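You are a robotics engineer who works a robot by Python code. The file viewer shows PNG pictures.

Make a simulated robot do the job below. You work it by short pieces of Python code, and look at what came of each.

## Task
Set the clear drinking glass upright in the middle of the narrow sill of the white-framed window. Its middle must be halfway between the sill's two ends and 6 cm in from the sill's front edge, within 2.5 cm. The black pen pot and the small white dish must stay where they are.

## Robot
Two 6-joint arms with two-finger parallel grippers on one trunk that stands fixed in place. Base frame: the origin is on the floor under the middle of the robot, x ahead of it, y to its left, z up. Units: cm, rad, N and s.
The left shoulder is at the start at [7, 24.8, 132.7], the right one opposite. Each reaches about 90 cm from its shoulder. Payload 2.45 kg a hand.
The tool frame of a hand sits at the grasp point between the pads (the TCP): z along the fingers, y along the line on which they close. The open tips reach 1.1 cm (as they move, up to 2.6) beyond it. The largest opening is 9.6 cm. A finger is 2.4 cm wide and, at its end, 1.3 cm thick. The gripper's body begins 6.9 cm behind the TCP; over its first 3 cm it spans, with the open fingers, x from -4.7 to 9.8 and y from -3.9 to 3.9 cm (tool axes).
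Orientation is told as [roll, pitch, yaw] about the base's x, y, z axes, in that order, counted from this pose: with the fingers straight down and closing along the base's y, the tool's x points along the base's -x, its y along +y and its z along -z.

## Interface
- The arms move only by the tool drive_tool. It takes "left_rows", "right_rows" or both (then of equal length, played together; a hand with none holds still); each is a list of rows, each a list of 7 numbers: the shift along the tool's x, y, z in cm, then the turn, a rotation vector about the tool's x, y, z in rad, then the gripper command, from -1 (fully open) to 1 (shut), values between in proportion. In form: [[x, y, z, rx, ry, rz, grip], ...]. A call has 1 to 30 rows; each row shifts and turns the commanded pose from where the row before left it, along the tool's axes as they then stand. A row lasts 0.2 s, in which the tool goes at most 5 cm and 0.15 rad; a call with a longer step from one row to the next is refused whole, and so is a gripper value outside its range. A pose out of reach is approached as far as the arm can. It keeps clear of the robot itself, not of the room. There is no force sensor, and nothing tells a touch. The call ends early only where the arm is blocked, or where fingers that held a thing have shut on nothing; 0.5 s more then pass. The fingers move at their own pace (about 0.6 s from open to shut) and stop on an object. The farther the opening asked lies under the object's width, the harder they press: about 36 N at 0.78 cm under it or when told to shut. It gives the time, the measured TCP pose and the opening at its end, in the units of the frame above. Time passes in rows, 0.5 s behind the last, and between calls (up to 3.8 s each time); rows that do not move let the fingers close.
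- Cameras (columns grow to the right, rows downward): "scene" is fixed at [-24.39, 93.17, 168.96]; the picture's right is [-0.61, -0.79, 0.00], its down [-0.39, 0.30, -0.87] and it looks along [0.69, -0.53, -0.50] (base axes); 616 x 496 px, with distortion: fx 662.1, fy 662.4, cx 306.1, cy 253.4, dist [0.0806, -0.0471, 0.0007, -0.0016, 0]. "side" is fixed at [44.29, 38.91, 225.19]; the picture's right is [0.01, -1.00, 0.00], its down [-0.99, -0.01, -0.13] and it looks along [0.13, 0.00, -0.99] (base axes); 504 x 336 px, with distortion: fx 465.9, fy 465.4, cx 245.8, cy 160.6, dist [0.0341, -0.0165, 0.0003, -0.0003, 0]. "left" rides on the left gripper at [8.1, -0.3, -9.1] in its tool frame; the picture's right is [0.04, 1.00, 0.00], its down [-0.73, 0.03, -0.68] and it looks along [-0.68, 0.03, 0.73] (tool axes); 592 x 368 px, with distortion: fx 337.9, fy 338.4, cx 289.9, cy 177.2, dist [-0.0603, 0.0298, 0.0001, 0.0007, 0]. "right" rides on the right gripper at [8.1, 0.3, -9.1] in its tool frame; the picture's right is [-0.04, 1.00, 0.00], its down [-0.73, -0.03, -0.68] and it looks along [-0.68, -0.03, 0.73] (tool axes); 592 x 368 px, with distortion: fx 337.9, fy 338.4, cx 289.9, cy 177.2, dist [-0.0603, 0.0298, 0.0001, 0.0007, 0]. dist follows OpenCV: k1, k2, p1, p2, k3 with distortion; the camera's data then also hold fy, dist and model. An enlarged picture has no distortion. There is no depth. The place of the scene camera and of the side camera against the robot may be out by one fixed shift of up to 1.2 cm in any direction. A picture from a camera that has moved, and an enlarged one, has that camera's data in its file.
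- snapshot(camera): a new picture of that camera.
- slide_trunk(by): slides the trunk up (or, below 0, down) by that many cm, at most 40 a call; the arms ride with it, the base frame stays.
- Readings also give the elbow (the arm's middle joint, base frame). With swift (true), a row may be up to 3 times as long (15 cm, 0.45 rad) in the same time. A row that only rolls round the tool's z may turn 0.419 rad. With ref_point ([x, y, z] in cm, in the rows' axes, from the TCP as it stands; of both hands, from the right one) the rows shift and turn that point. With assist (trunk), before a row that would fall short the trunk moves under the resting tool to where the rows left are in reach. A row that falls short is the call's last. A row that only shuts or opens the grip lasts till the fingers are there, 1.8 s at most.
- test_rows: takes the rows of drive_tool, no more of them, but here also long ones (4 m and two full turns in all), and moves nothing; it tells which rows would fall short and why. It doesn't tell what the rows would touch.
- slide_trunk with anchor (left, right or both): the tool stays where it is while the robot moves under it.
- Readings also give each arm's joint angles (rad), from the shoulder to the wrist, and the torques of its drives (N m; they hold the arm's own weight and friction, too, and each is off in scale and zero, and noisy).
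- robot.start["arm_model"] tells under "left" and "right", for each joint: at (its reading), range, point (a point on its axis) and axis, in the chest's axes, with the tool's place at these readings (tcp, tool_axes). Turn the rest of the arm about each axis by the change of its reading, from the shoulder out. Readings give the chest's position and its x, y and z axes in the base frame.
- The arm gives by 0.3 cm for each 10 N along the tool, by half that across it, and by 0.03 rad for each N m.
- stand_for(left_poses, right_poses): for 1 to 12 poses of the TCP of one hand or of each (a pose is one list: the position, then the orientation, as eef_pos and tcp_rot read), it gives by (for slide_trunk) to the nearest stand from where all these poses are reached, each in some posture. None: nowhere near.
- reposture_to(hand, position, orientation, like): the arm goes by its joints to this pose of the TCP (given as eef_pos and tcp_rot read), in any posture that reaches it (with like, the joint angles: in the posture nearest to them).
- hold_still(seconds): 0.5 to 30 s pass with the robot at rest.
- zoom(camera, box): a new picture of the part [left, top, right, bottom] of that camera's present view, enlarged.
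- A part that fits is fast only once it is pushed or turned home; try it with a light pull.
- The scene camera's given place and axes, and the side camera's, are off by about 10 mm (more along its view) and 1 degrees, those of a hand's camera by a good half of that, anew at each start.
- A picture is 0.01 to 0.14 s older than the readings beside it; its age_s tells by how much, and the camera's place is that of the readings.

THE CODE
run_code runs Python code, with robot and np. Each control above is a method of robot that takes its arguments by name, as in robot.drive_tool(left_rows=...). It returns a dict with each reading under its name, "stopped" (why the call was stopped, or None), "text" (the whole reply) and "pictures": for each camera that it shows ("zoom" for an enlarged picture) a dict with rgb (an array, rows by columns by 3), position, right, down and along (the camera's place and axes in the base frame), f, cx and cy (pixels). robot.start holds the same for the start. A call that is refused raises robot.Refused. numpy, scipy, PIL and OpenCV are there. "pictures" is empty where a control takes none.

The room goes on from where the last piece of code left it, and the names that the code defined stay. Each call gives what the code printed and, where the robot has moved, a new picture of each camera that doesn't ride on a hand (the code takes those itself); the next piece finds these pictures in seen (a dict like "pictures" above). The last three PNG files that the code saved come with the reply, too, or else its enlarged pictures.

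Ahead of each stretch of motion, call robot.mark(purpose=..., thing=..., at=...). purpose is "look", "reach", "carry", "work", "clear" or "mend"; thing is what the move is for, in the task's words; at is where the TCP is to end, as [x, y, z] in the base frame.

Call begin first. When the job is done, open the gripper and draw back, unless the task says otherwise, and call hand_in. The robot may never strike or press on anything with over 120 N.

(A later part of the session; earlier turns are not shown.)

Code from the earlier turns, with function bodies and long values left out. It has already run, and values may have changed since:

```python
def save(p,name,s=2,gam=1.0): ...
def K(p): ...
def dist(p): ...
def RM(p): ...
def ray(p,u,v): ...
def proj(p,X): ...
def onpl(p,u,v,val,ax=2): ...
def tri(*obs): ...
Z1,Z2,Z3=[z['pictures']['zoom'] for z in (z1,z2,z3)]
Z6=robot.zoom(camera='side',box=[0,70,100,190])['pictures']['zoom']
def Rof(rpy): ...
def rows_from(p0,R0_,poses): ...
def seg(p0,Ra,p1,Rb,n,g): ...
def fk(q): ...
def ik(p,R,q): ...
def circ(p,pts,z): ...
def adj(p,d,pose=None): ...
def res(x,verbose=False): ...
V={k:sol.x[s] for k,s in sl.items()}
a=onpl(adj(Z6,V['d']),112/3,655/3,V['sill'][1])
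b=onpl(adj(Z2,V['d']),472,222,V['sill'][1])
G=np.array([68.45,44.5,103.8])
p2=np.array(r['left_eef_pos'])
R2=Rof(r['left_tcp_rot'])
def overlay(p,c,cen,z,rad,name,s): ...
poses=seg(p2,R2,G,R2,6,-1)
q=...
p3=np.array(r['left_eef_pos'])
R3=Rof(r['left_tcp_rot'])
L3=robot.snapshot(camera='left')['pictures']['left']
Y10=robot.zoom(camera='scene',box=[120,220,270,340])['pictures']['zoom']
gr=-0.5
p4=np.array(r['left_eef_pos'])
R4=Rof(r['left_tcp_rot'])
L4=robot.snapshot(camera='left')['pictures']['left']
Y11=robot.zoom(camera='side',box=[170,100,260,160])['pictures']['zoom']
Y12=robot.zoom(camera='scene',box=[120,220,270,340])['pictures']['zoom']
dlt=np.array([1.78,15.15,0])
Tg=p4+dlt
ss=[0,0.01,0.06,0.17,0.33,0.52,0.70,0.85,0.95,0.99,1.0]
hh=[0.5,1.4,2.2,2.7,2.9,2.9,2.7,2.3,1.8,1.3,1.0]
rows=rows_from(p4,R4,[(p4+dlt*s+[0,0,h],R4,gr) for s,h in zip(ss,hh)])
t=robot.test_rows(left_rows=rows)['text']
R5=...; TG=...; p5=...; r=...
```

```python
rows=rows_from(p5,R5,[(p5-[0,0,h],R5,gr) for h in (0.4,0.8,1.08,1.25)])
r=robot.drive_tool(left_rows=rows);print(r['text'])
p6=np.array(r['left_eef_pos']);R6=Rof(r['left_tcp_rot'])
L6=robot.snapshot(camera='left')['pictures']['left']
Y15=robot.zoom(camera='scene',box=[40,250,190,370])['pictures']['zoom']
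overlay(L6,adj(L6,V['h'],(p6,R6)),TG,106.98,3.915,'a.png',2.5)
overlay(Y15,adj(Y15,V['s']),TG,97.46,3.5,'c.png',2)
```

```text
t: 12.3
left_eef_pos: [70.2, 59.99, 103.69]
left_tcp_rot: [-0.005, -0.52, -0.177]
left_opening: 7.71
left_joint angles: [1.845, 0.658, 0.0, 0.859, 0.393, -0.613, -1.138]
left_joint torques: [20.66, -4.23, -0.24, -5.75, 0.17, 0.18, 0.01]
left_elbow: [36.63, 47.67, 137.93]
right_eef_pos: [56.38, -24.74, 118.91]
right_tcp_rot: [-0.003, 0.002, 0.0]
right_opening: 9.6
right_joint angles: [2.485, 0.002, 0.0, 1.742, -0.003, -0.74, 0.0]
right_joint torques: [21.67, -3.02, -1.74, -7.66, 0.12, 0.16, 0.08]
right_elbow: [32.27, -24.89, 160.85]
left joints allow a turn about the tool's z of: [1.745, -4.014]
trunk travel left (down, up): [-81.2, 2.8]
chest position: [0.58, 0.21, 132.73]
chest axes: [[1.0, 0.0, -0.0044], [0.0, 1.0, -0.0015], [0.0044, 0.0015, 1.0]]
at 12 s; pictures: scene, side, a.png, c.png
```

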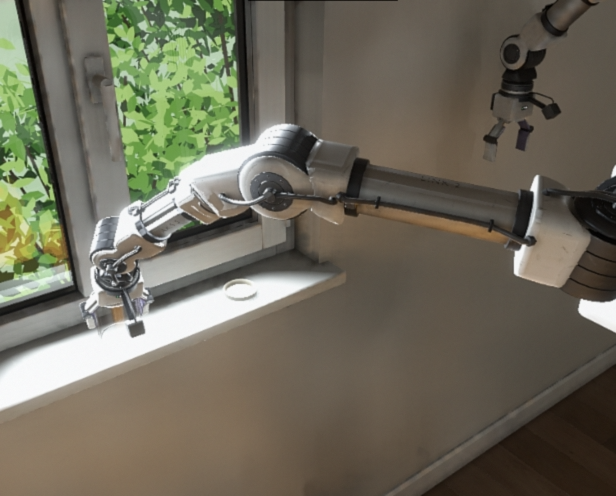

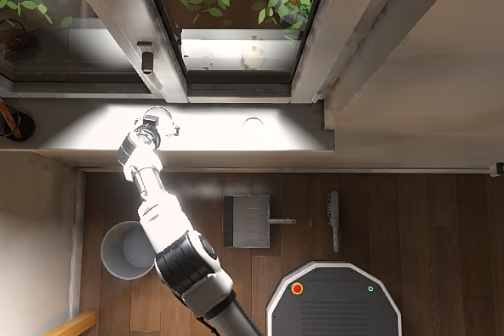

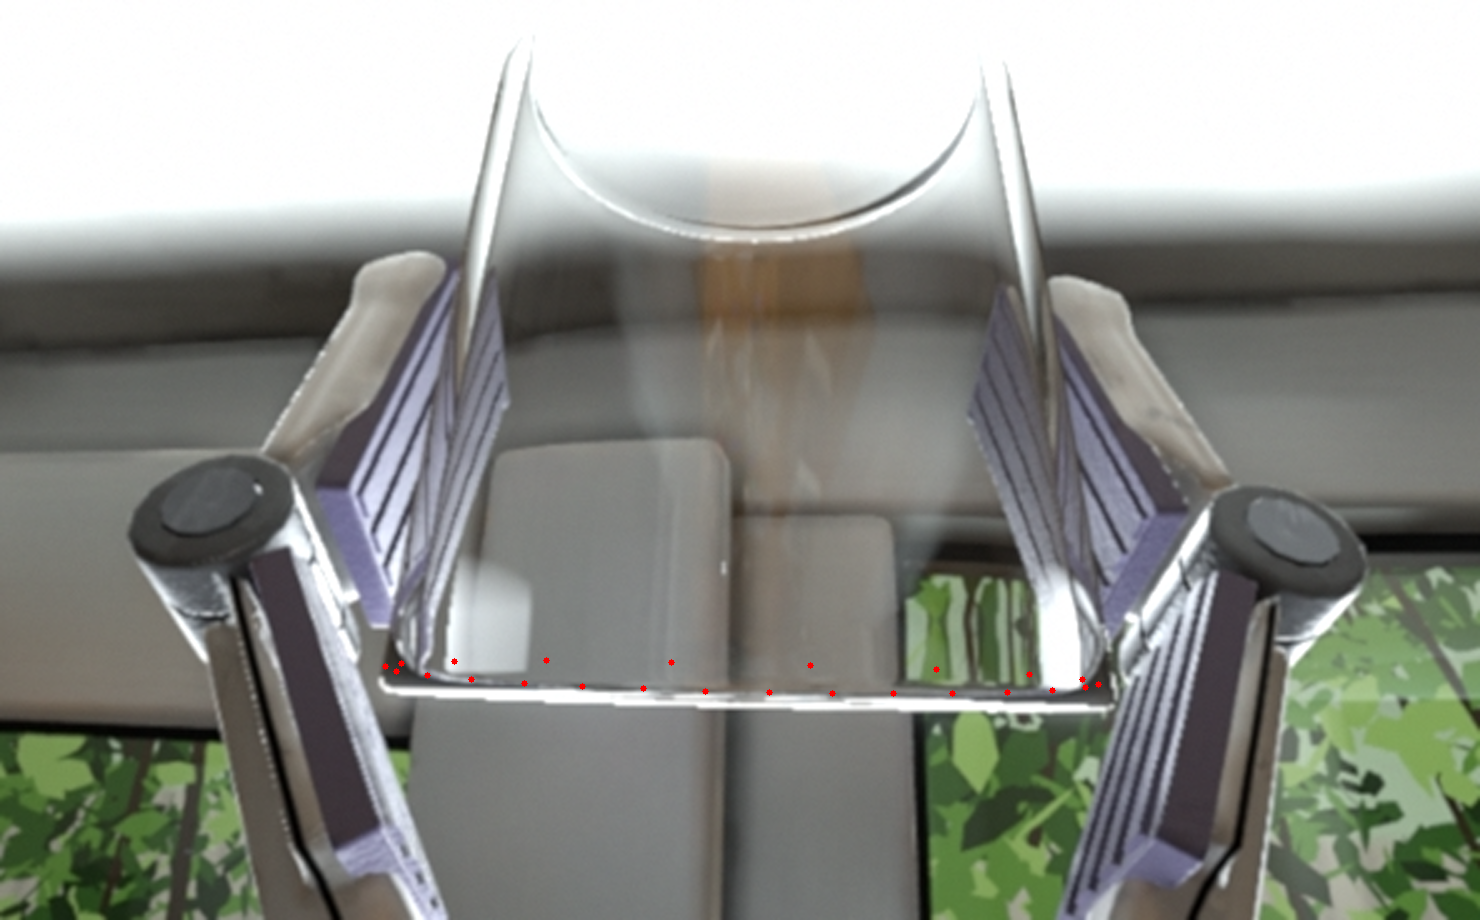

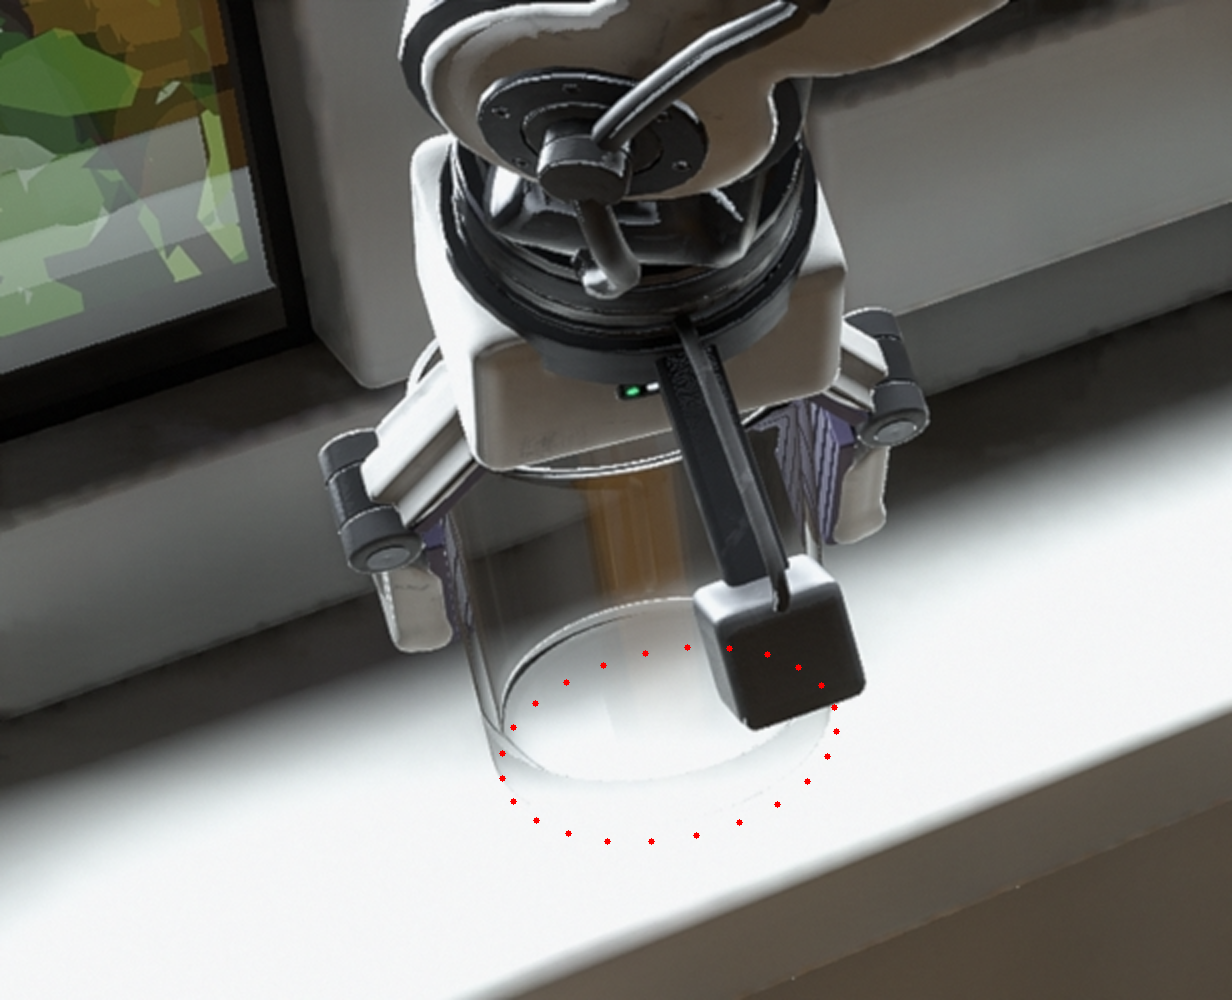

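```python
zt=R6[:,2]
path=[p6-zt*d+np.array([-b,0,0]) for d,b in [(0,0),(0.7,0),(2.3,0),(4.6,0),(7.2,0.3),(9.6,1.5),(11.4,3.3),(12.5,5.0),(13,5.8)]]
rows=rows_from(p6,R6,[(p,R6,-1) for p in path])
t=robot.test_rows(left_rows=rows)['text'];print(t)
if 'every row' in t:
    robot.mark(purpose='clear',thing='clear drinking glass',at=path[-1].tolist())
    r=robot.drive_tool(left_rows=rows);print(r['text'])
    Y16=robot.zoom(camera='side',box=[112,95,202,155])['pictures']['zoom']
    Y17=robot.zoom(camera='scene',box=[40,200,280,380])['pictures']['zoom']
    Y18=robot.zoom(camera='side',box=[0,70,100,190])['pictures']['zoom']
    Y19=robot.zoom(camera='side',box=[165,70,345,190])['pictures']['zoom']
    overlay(Y16,adj(Y16,V['d']),TG,106.98,3.915,'a.png',3)
    save(Y17,'b.png',2)
    save(np.vstack([np.hstack([Z6['rgb'][:330],Z2['rgb'][:330]]),np.hstack([Y18['rgb'][:330],Y19['rgb'][:330]])]),'c.png',1.5,0.7)
```

```text
every row is in reach
t: 15.4
left_eef_pos: [58.04, 61.18, 114.72]
left_tcp_rot: [0.002, -0.526, -0.182]
left_opening: 9.58
left_joint angles: [2.566, 1.042, 0.0, 1.468, -0.721, -0.553, -0.478]
left_joint torques: [13.83, -13.35, -0.18, -4.07, 0.06, 0.56, 0.07]
left_elbow: [19.63, 57.21, 147.03]
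right_eef_pos: [56.38, -24.71, 118.91]
right_tcp_rot: [-0.003, 0.002, 0.0]
right_opening: 9.6
right_joint angles: [2.482, 0.003, 0.0, 1.737, -0.003, -0.742, 0.0]
right_joint torques: [21.19, -2.16, -1.39, -7.23, 0.06, 0.05, 0.07]
right_elbow: [32.36, -24.77, 160.28]
left joints allow a turn about the tool's z of: [2.443, -3.491]
trunk travel left (down, up): [-81.2, 2.8]
chest position: [0.48, 0.23, 132.59]
chest axes: [[1.0, 0.0001, -0.0035], [-0.0001, 1.0, -0.0018], [0.0035, 0.0018, 1.0]]
at 15 s; pictures: scene, side, a.png, b.png, c.png
```

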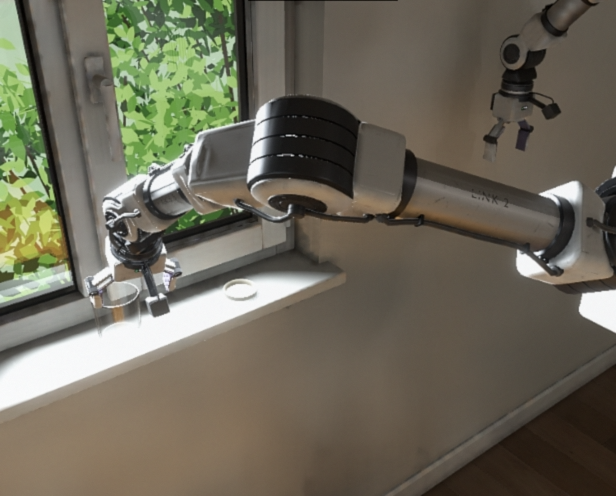

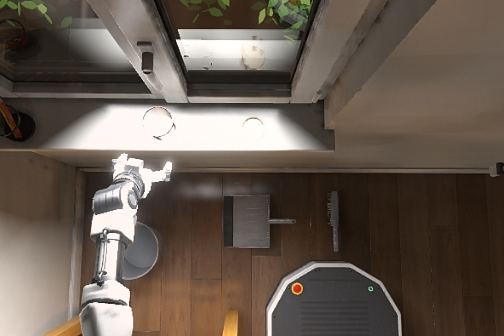

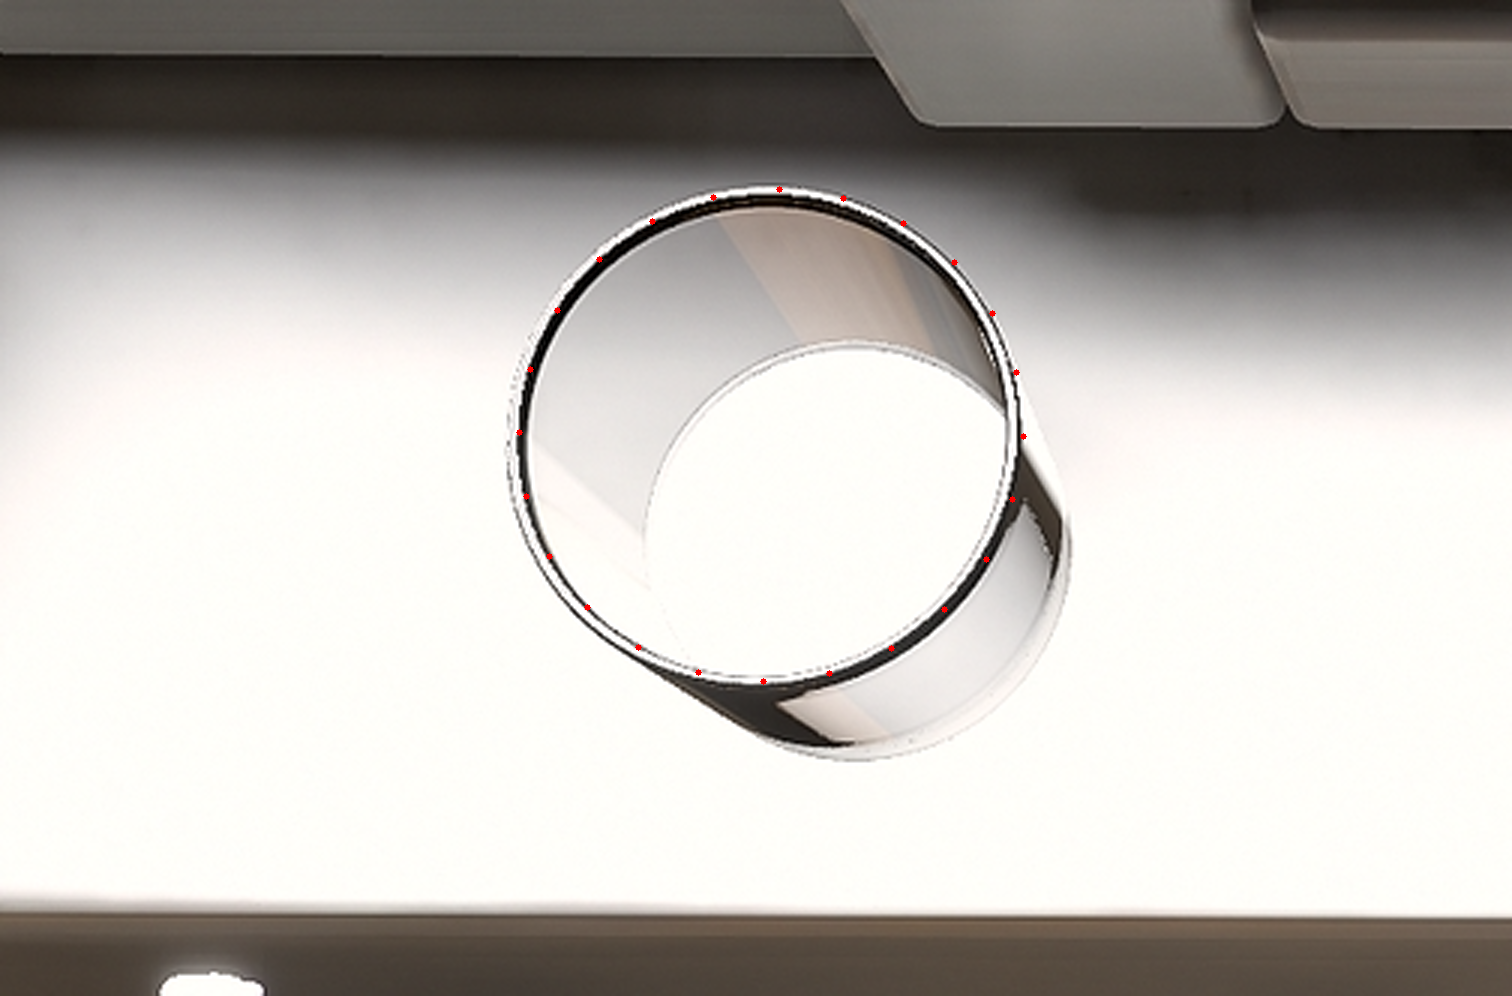

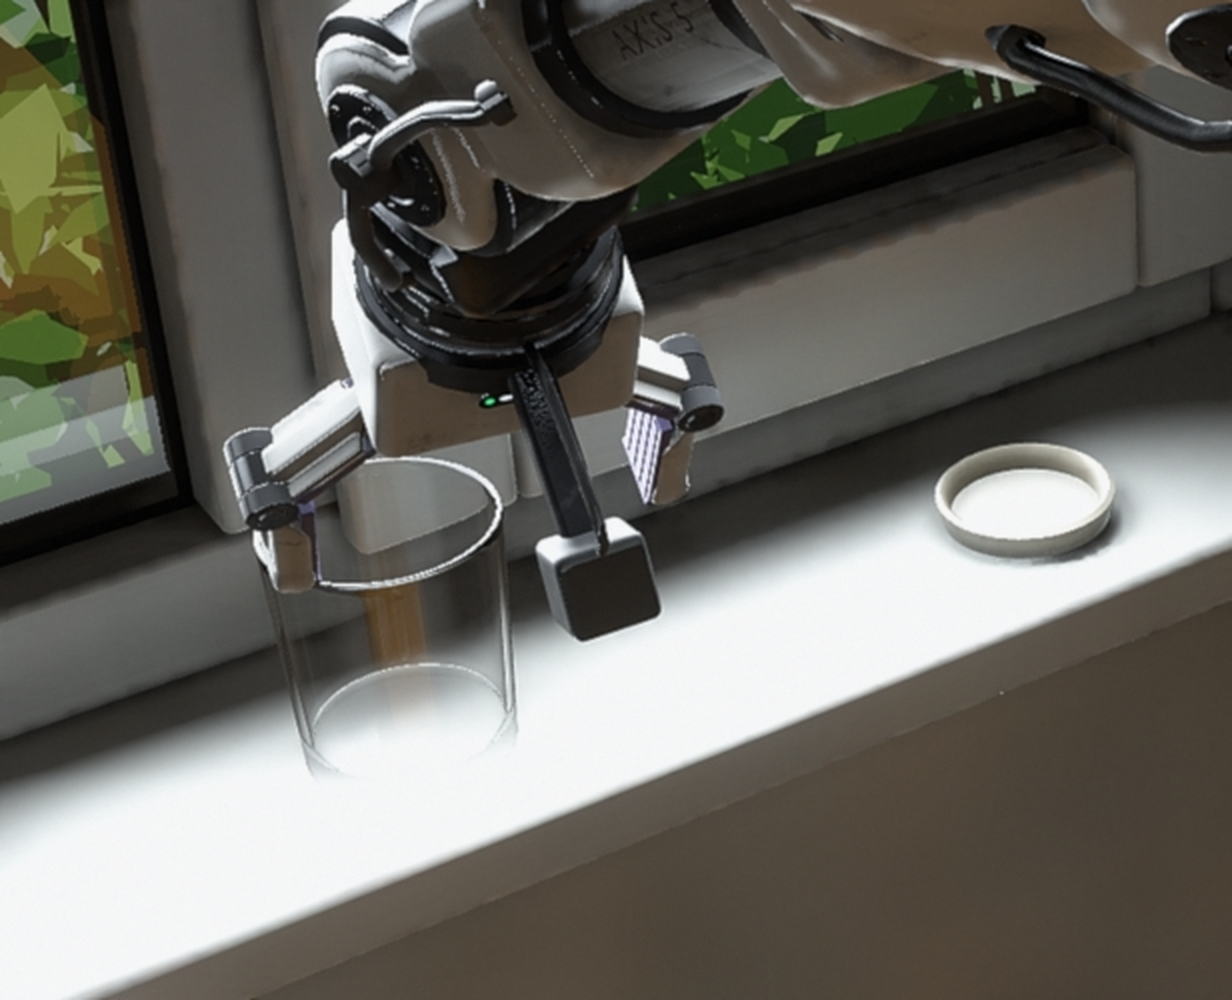

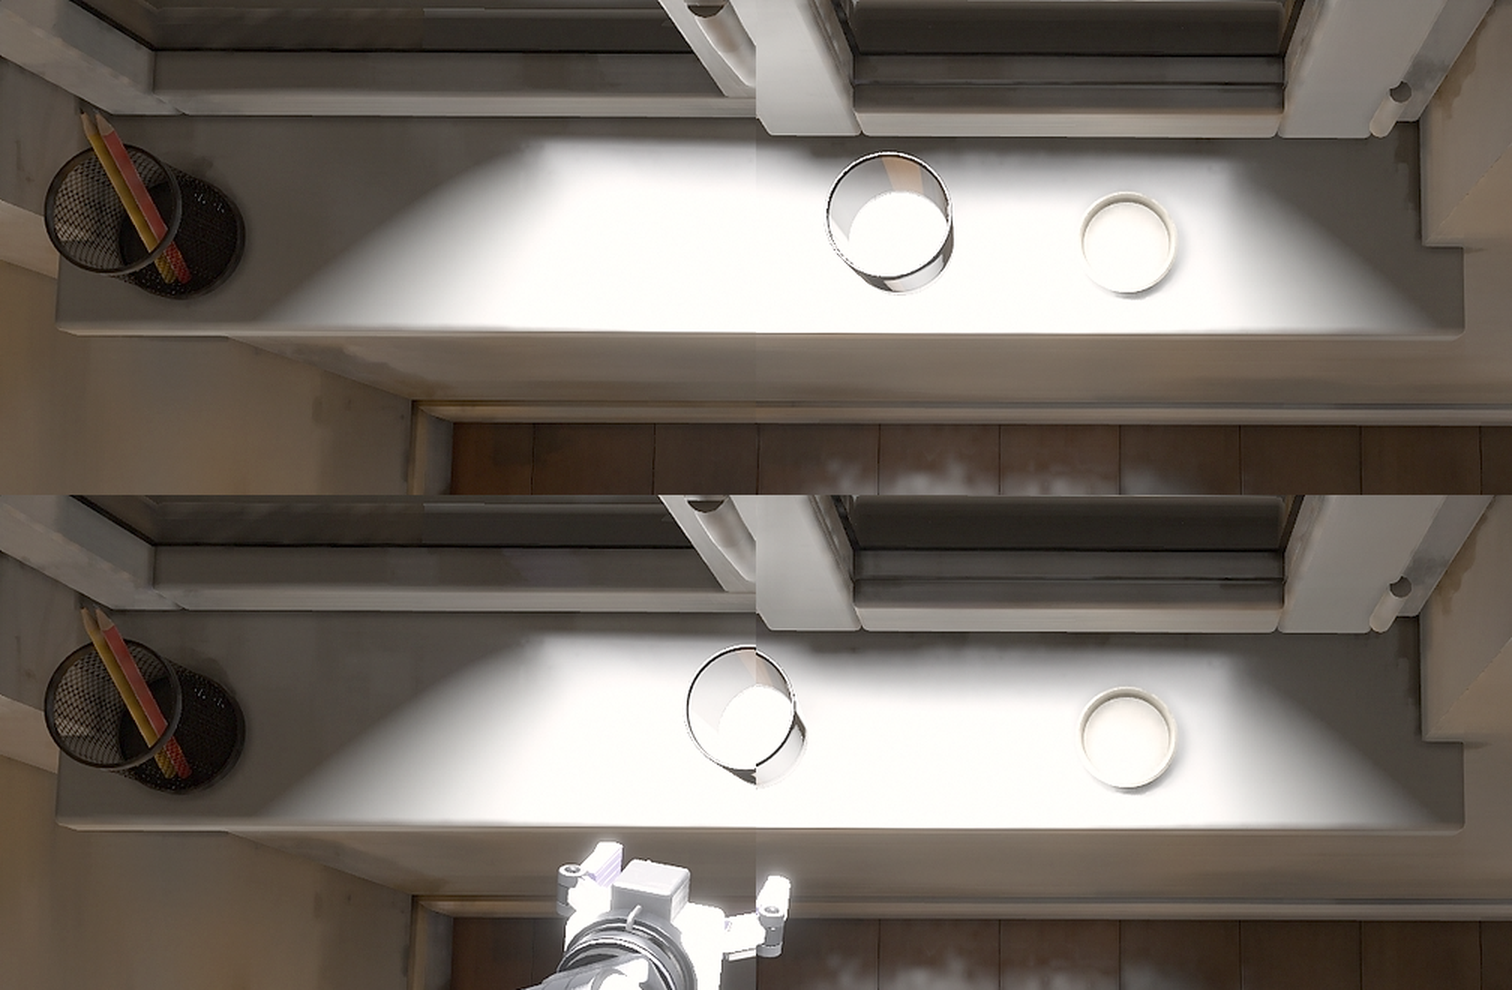

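```python
c=adj(Y16,V['d'])
g,e=circ(c,np.array([(512,435),(1017,435),(766,190),(762,681)])/3,106.98)
edge=onpl(c,858/3,916/3,97.46)
print(g,e,'to left end',a[1]-g[1],'to right end',g[1]-b[1],'in from edge',g[0]-edge[0])
```

```text
[70.201 59.814  3.918] 0.01 to left end 47.302648037333974 to right end 47.57263205011159 in from edge 6.065677865739303
at 15 s; pictures: none, as the robot has not moved
```

Request:
hand_in()

```text
Handed in.
```

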